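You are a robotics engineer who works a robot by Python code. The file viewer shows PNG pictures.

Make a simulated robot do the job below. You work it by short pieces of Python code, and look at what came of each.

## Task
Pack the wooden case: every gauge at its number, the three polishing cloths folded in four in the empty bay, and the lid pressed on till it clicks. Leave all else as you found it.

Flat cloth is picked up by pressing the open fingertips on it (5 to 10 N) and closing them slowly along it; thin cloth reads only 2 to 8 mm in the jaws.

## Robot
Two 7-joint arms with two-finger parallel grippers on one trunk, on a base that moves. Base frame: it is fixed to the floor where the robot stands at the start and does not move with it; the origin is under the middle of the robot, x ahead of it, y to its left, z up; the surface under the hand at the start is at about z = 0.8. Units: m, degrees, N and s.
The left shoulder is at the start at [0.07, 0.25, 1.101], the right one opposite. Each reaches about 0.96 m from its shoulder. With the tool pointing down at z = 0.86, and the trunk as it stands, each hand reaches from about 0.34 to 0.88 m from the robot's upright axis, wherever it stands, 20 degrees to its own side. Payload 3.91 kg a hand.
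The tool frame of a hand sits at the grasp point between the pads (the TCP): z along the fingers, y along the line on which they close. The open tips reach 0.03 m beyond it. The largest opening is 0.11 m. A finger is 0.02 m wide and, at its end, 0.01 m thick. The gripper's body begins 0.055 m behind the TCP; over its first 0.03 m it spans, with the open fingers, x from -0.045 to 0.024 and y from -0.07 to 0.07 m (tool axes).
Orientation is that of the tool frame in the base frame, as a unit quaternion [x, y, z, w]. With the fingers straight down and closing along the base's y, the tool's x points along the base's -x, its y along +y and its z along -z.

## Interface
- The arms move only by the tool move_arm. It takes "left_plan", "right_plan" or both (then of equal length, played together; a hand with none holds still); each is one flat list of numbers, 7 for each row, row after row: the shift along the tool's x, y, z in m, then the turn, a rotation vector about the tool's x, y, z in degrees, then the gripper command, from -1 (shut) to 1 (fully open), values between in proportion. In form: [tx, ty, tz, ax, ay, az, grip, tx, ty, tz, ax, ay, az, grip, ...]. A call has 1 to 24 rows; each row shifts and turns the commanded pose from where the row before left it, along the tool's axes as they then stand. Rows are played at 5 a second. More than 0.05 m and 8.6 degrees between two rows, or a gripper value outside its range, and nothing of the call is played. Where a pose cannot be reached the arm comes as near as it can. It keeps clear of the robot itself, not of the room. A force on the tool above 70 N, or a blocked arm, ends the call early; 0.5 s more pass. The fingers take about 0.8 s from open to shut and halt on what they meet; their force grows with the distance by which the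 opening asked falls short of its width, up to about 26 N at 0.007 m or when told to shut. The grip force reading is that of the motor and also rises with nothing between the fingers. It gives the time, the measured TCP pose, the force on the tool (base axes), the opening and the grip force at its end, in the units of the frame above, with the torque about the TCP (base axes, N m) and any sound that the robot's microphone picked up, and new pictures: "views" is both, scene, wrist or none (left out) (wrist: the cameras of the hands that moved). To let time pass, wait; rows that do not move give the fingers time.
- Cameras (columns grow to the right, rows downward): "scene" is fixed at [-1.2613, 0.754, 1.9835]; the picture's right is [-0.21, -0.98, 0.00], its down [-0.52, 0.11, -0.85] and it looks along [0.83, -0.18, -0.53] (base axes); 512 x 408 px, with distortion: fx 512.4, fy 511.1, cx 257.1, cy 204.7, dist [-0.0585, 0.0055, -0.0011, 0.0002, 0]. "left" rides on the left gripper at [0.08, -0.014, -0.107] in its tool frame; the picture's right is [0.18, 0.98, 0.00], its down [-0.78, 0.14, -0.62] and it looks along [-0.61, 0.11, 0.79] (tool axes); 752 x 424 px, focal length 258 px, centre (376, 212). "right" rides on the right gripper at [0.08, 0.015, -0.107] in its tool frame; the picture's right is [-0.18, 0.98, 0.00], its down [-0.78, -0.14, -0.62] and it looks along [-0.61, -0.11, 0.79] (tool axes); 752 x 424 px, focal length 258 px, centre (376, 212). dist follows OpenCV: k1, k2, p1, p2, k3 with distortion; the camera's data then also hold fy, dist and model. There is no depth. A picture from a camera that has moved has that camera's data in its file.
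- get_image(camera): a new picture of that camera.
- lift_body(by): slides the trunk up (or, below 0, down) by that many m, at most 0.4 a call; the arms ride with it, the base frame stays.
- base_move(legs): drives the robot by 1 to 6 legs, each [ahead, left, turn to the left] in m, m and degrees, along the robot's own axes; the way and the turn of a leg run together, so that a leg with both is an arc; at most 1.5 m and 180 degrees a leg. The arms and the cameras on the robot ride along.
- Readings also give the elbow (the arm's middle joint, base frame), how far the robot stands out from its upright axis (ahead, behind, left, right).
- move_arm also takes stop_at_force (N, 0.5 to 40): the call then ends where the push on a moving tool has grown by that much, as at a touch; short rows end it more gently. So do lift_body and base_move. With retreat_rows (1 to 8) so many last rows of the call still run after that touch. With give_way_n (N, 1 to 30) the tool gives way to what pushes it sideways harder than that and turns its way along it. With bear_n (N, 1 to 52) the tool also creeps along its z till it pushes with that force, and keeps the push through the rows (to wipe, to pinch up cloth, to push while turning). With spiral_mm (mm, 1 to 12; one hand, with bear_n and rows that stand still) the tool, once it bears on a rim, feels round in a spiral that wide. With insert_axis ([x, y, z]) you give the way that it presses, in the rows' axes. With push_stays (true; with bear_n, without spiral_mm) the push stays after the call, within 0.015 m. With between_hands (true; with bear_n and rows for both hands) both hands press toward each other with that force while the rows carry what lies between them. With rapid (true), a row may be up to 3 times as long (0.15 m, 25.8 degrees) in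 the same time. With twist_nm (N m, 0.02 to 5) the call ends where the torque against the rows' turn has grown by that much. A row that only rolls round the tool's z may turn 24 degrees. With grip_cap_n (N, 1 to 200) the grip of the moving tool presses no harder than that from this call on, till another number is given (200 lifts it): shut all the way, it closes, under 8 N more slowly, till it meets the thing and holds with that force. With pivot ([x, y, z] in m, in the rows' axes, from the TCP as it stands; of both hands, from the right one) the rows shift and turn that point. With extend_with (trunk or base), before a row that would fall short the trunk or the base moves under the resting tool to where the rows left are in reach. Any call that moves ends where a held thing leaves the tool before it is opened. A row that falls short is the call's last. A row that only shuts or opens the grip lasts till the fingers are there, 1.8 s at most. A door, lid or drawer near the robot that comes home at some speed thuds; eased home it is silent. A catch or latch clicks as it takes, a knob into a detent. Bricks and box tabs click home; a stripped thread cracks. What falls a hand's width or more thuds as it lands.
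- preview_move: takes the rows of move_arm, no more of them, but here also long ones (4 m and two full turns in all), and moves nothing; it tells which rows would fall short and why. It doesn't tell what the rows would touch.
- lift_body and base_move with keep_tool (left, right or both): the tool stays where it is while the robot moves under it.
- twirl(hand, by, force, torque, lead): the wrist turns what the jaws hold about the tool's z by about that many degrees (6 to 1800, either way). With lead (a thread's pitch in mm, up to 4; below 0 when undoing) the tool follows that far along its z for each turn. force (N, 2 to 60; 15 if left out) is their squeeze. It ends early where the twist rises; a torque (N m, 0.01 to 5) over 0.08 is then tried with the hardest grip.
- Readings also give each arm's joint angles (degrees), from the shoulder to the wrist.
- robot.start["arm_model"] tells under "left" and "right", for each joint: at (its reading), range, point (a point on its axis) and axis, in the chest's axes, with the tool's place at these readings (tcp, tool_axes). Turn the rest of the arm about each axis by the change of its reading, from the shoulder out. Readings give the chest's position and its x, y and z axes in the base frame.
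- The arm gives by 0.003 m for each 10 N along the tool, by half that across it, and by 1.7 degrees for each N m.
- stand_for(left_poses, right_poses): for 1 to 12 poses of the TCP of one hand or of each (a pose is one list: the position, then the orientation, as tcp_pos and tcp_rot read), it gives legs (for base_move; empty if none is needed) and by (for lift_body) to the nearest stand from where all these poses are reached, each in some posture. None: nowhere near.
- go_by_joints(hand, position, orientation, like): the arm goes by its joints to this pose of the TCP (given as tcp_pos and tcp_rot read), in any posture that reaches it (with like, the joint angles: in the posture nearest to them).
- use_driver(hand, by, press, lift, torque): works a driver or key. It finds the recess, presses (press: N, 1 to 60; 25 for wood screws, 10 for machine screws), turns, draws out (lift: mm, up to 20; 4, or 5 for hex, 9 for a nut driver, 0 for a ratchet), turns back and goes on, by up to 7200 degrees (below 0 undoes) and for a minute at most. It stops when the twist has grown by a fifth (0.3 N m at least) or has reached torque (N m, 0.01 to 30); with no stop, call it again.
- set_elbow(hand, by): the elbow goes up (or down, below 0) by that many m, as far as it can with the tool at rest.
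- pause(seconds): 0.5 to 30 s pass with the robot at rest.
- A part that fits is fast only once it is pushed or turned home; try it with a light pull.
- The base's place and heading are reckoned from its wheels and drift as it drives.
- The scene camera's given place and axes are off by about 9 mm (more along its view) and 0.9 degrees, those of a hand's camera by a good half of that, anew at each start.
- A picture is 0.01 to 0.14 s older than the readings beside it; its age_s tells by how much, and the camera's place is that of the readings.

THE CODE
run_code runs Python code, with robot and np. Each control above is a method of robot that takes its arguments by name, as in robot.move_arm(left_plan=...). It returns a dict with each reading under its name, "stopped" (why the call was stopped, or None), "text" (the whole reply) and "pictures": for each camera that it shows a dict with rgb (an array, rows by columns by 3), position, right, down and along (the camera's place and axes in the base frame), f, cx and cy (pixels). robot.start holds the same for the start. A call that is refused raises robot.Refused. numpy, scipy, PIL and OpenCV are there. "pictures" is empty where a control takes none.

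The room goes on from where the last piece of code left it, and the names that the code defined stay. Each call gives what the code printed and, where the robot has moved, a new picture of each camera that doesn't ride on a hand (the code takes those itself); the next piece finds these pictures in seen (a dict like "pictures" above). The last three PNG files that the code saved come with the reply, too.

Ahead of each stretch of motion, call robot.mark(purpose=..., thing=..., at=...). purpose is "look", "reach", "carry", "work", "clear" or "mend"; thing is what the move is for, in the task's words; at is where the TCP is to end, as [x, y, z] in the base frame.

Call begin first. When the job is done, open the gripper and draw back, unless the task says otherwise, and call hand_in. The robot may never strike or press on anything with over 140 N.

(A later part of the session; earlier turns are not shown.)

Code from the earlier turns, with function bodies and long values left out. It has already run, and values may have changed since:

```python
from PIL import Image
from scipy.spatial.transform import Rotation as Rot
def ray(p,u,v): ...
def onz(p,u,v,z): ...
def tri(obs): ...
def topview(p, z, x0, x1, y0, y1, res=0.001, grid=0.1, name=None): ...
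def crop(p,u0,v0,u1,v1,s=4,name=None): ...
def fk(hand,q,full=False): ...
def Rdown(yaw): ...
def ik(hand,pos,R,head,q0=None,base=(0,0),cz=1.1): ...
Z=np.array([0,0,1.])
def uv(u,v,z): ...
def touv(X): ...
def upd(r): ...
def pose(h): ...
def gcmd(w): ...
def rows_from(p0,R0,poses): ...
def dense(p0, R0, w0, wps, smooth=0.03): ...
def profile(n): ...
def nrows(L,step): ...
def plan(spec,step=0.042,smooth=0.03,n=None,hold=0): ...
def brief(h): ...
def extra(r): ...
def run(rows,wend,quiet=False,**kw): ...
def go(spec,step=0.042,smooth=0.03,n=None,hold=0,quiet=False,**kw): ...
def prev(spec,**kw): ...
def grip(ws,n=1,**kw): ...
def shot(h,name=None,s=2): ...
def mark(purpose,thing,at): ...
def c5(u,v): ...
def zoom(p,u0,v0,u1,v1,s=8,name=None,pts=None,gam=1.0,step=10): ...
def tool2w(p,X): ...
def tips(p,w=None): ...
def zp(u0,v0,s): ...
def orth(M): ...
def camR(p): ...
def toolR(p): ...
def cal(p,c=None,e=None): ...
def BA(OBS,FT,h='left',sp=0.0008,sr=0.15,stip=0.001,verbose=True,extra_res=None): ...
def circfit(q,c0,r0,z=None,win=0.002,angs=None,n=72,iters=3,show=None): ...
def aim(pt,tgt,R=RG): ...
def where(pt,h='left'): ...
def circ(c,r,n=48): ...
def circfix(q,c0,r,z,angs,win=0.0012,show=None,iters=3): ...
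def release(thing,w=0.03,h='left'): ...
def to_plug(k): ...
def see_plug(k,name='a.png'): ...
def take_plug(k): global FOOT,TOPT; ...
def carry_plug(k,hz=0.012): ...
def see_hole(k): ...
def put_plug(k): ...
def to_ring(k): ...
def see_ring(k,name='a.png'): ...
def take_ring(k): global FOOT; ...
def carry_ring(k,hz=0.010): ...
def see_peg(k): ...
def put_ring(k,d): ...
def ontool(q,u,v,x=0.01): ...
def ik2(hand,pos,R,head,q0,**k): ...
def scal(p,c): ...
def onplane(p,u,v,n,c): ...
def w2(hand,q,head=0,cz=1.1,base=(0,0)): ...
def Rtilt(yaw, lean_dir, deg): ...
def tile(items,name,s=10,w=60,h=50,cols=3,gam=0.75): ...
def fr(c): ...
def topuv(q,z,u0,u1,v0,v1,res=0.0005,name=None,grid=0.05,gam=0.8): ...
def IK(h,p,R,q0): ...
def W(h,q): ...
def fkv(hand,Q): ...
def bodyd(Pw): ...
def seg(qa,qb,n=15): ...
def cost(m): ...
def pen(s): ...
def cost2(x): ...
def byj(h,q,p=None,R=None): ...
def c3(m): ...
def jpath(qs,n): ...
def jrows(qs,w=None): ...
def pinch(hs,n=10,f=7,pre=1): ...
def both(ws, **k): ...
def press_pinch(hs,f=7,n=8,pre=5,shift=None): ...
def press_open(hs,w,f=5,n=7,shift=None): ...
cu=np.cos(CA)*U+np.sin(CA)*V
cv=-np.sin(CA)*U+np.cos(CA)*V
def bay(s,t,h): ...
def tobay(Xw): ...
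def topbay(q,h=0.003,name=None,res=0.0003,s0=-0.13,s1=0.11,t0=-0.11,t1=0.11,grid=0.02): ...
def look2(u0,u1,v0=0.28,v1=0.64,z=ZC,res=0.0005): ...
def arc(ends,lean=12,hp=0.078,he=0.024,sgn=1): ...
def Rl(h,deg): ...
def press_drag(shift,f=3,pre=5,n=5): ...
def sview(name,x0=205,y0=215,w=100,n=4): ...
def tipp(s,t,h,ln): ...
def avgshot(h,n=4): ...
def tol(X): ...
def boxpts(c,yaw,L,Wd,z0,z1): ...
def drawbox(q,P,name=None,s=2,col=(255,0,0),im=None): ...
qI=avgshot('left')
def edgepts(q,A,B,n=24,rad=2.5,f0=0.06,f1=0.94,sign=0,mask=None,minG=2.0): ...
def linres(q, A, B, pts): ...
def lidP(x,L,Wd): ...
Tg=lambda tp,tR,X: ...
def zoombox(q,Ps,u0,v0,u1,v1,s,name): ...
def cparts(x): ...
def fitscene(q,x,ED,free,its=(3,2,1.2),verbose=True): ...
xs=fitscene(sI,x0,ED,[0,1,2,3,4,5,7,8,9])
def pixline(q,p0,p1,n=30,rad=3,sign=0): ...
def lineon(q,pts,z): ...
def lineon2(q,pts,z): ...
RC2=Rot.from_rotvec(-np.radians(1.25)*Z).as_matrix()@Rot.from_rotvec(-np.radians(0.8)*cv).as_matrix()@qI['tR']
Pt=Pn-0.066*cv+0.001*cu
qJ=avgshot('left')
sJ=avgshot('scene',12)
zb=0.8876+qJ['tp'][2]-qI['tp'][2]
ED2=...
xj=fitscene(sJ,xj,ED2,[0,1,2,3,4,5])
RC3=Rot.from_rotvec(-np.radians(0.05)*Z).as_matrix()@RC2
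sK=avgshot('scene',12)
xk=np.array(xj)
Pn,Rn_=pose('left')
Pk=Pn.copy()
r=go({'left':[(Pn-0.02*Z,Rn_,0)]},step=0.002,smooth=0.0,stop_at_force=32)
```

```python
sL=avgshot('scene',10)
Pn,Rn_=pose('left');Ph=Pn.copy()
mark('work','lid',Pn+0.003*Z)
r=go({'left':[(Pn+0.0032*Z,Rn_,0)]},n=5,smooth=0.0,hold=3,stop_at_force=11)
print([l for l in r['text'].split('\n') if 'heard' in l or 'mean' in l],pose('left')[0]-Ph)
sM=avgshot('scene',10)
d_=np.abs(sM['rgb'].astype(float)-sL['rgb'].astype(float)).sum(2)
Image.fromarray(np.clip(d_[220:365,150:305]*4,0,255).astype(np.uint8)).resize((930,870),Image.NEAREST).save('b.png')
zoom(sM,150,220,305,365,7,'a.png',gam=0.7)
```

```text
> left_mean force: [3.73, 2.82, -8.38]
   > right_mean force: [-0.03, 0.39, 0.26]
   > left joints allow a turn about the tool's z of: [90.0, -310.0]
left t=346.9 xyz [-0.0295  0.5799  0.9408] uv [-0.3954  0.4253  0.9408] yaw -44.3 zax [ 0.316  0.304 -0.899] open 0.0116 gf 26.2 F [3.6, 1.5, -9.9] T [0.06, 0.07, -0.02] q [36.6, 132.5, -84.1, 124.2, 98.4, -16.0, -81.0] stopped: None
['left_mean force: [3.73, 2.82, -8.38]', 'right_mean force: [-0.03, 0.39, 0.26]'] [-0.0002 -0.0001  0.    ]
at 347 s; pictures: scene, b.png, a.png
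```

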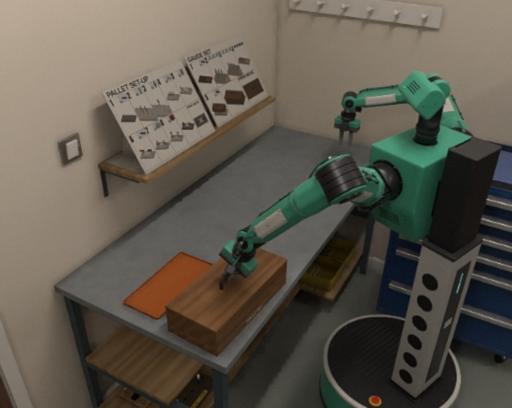

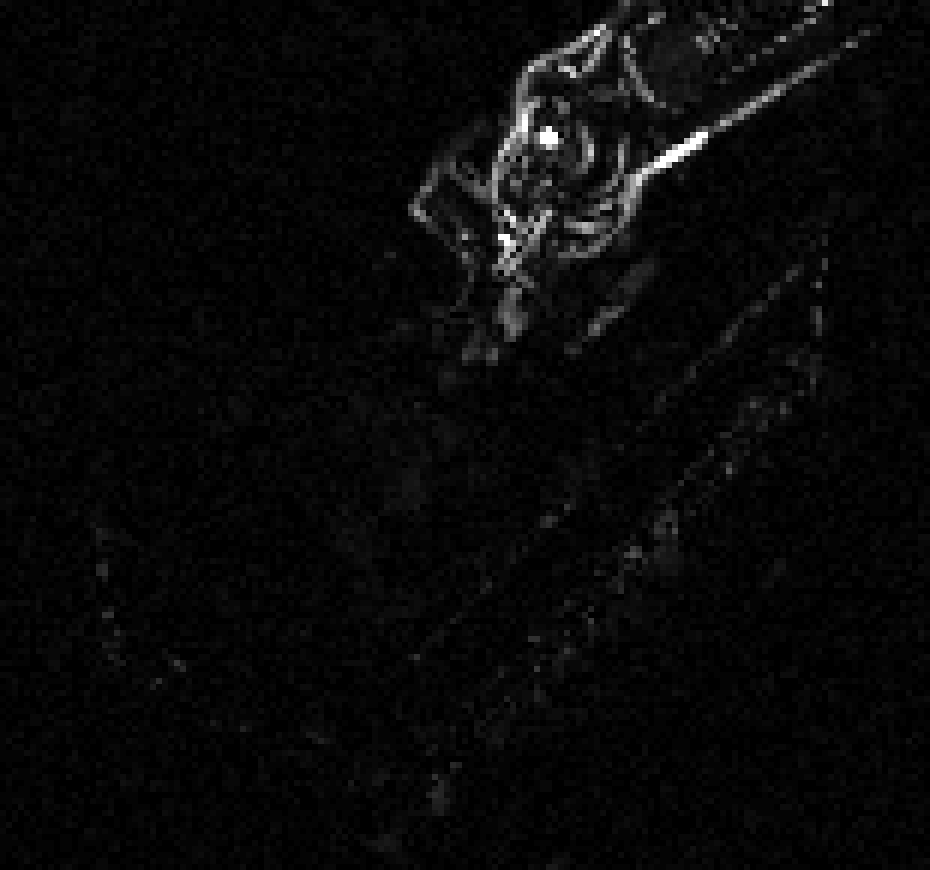

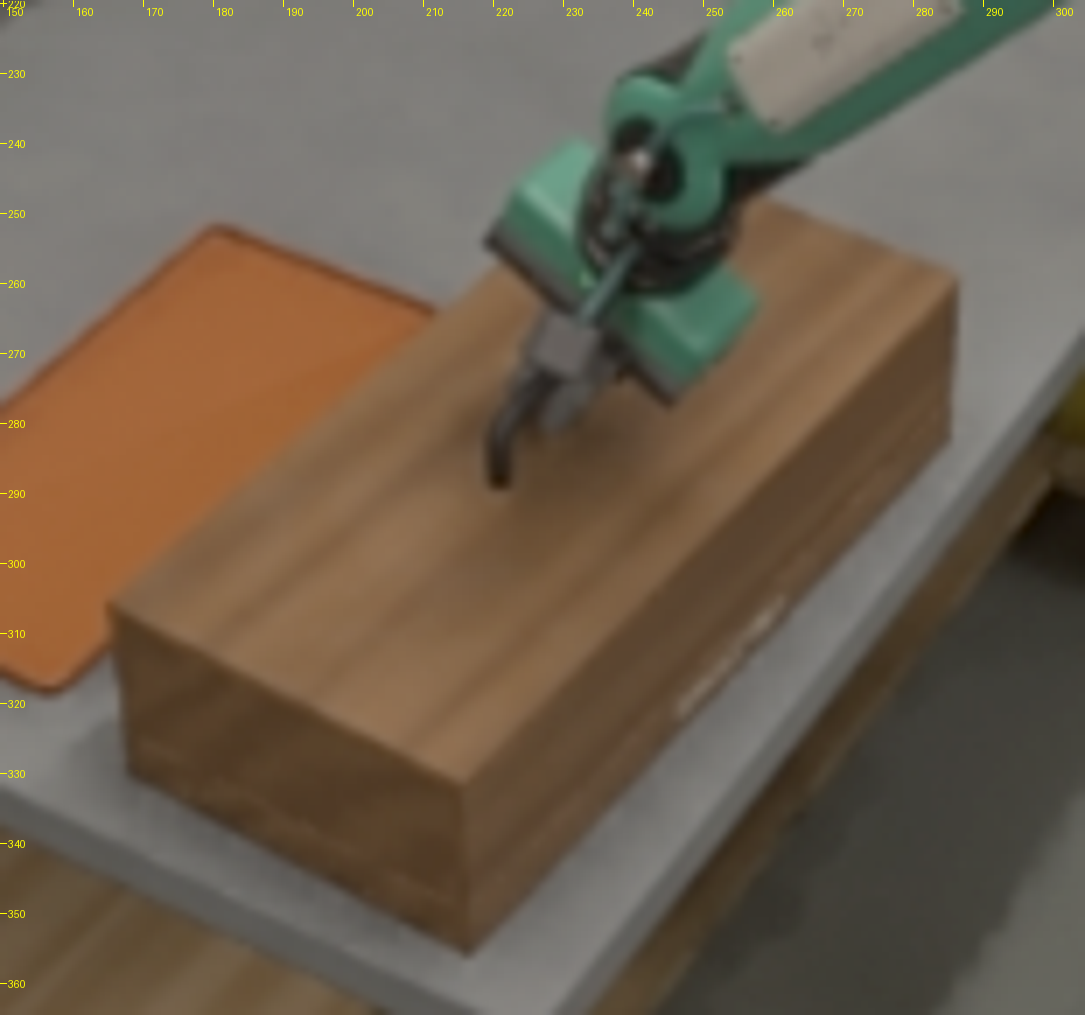

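```python
Pn,Rn_=pose('left')
Pe=Pn-0.10*Rn_[:,2]+0.04*Z+0.06*cu
mark('clear','lid',Pe)
go({'left':[(Pn-0.001*Rn_[:,2],Rn_,0.03)]},n=3,smooth=0.0)
go({'left':[(Pn-0.045*Rn_[:,2],Rn_,0.034),(Pe,Rtilt(-43.4,-cv,12),0.07)]},step=0.03,smooth=0.02)
qN=avgshot('left');sN=avgshot('scene',12)
Image.fromarray(qN['rgb']).resize((1504,848),Image.LANCZOS).save('a.png')
xk=np.array(xj);xk[3:7]=[-0.1017,-0.0008,-0.6,0.829]
xk=fitscene(sN,xk,ED2,[0,1,2,3,4,5]);print(xk.round(4))
zoom(sN,150,220,305,365,7,'b.png',gam=0.7)
im=Image.new('RGB',(2048,816))
im.paste(Image.fromarray(robot.start['pictures']['scene']['rgb']).resize((1024,816),Image.LANCZOS),(0,0));im.paste(Image.fromarray(sN['rgb']).resize((1024,816),Image.LANCZOS),(1024,0));im.save('c.png')
```

```text
> left joints allow a turn about the tool's z of: [90.0, -310.0]
left t=348.6 xyz [-0.0301  0.5788  0.945 ] uv [-0.3951  0.424   0.945 ] yaw -44.5 zax [ 0.317  0.306 -0.898] open 0.03 gf 0.0 F [1.0, 0.7, 2.6] T [-0.06, 0.02, -0.03] q [37.1, 132.9, -84.0, 124.2, 99.2, -16.6, -81.9] stopped: None
   > left joints allow a turn about the tool's z of: [100.0, -250.0]
left t=351.1 xyz [-0.0184  0.5087  1.0686] uv [-0.3411  0.3779  1.0686] yaw -43.2 zax [ 0.144  0.154 -0.977] open 0.0696 gf 0.1 F [-0.3, 0.5, 0.0] T [-0.08, -0.03, -0.02] q [45.5, 144.7, -64.5, 132.0, 113.1, -52.5, -81.0] stopped: None
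(0, (-1, -1, 0), (1, -1, 0)) 24 -0.1 0.16
(0, (-1, -1, 0), (-1, 1, 0)) 24 -0.09 0.13
(0, (1, -1, 0), (1, -1, 1)) 6 0.29 0.05
(0, (-1, 1, 0), (-1, 1, 1)) 6 0.0 0.04
(1, (-1, 1, 1), (1, 1, 1)) 23 -0.11 0.11
(1, (1, 1, 1), (1, -1, 1)) 24 -0.78 0.11
(1, (1, -1, 0), (1, -1, 1)) 6 0.35 0.14
(1, (-1, 1, 0), (-1, 1, 1)) 6 -0.26 0.18
(1, (-1, -1, 1), (1, -1, 1)) 24 0.09 0.06
(1, (-1, -1, 1), (-1, 1, 1)) 24 -0.3 0.16
sd [0.0003 0.0003 0.122  0.0003 0.0002 0.099 ]
[-0.1013 -0.0012 -0.6507 -0.0994 -0.     -0.7826  0.829   0.3925  0.1882  0.074 ]
at 351 s; pictures: scene, a.png, b.png
```

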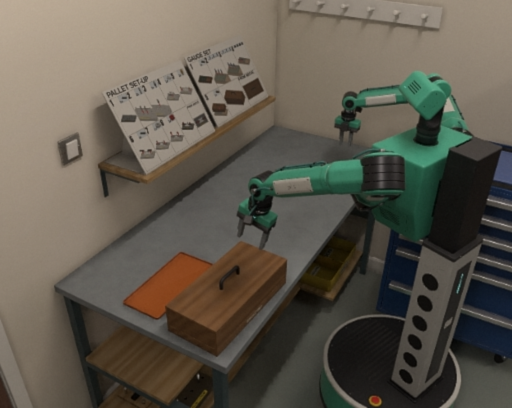

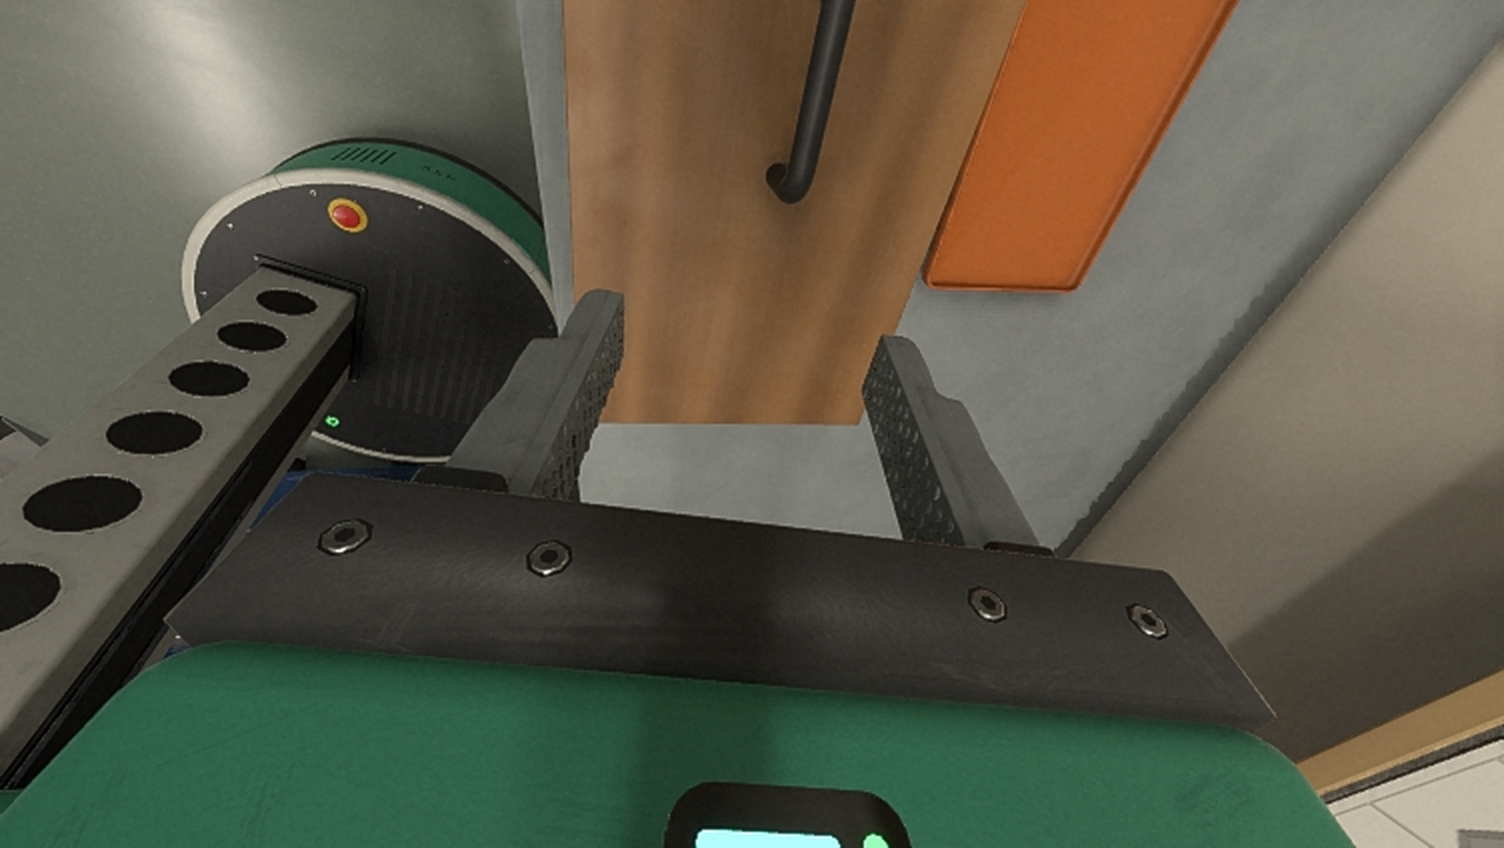

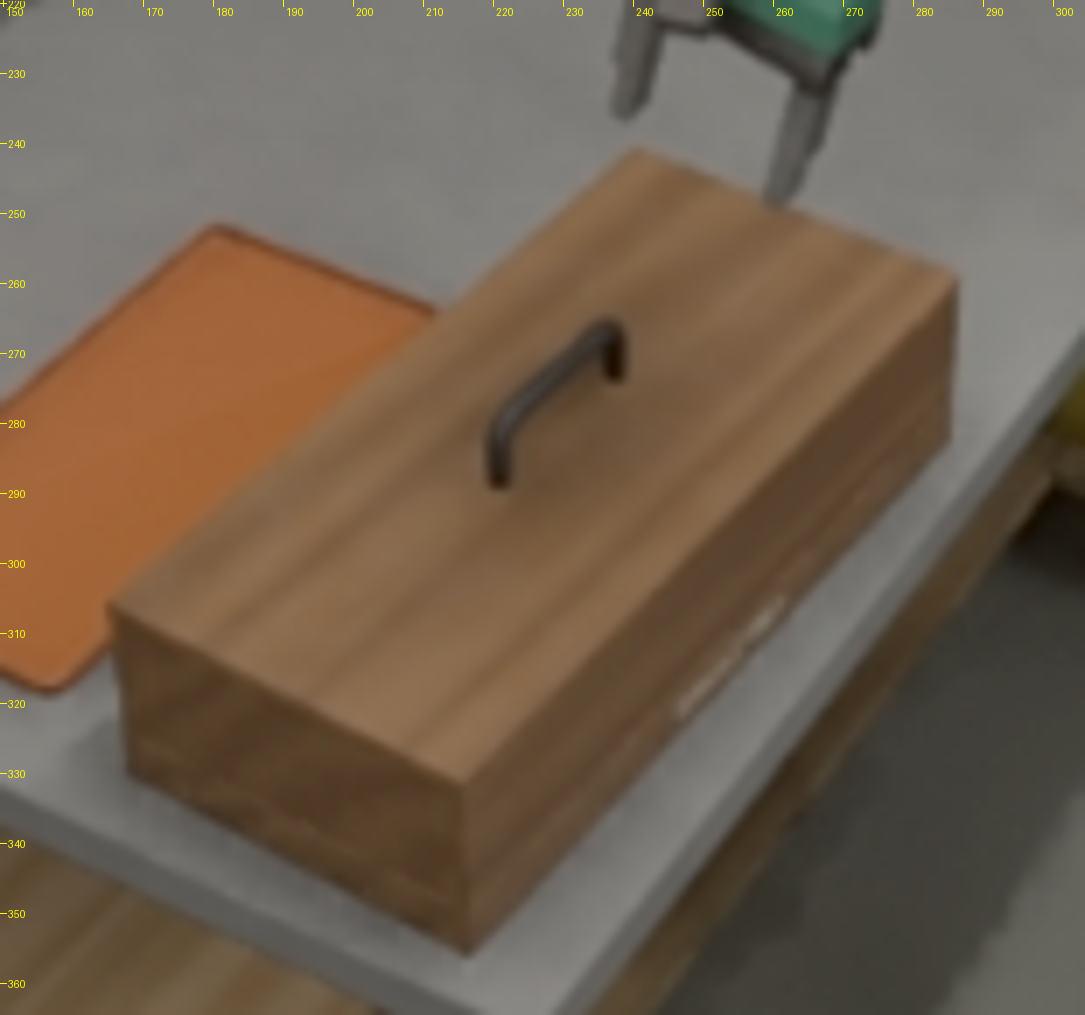

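View /workdir/runs/start0/c.png

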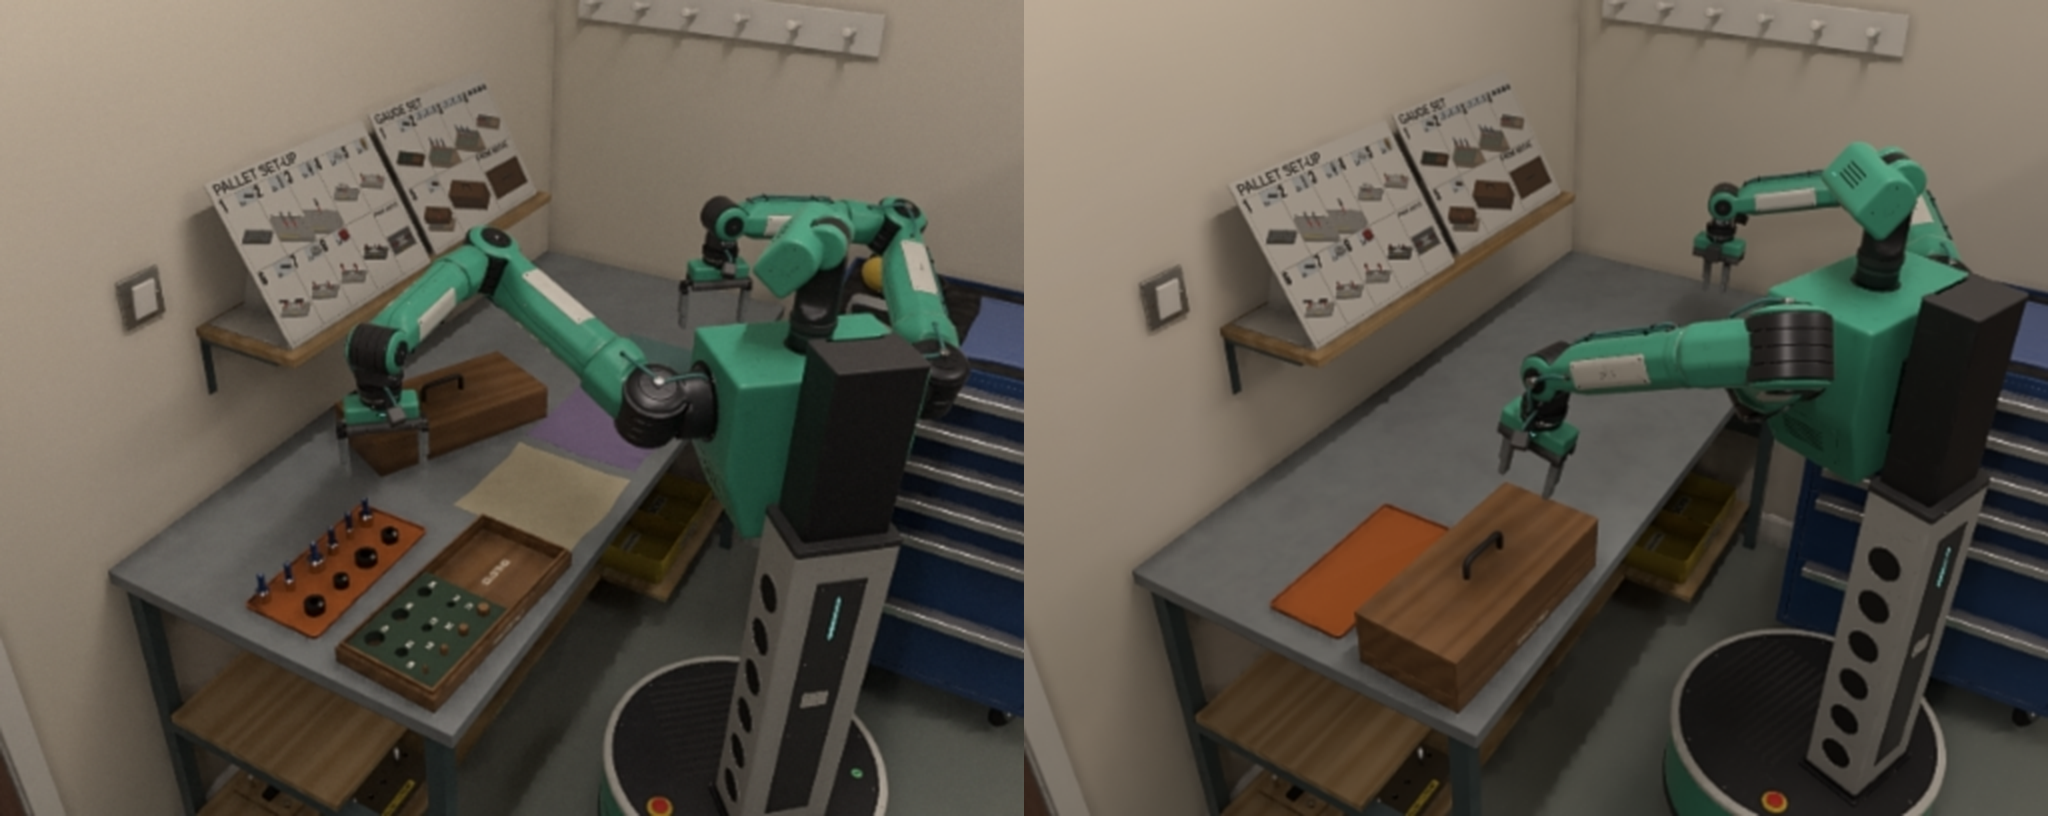

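Request:
hand_in()

```text
Handed in.
```

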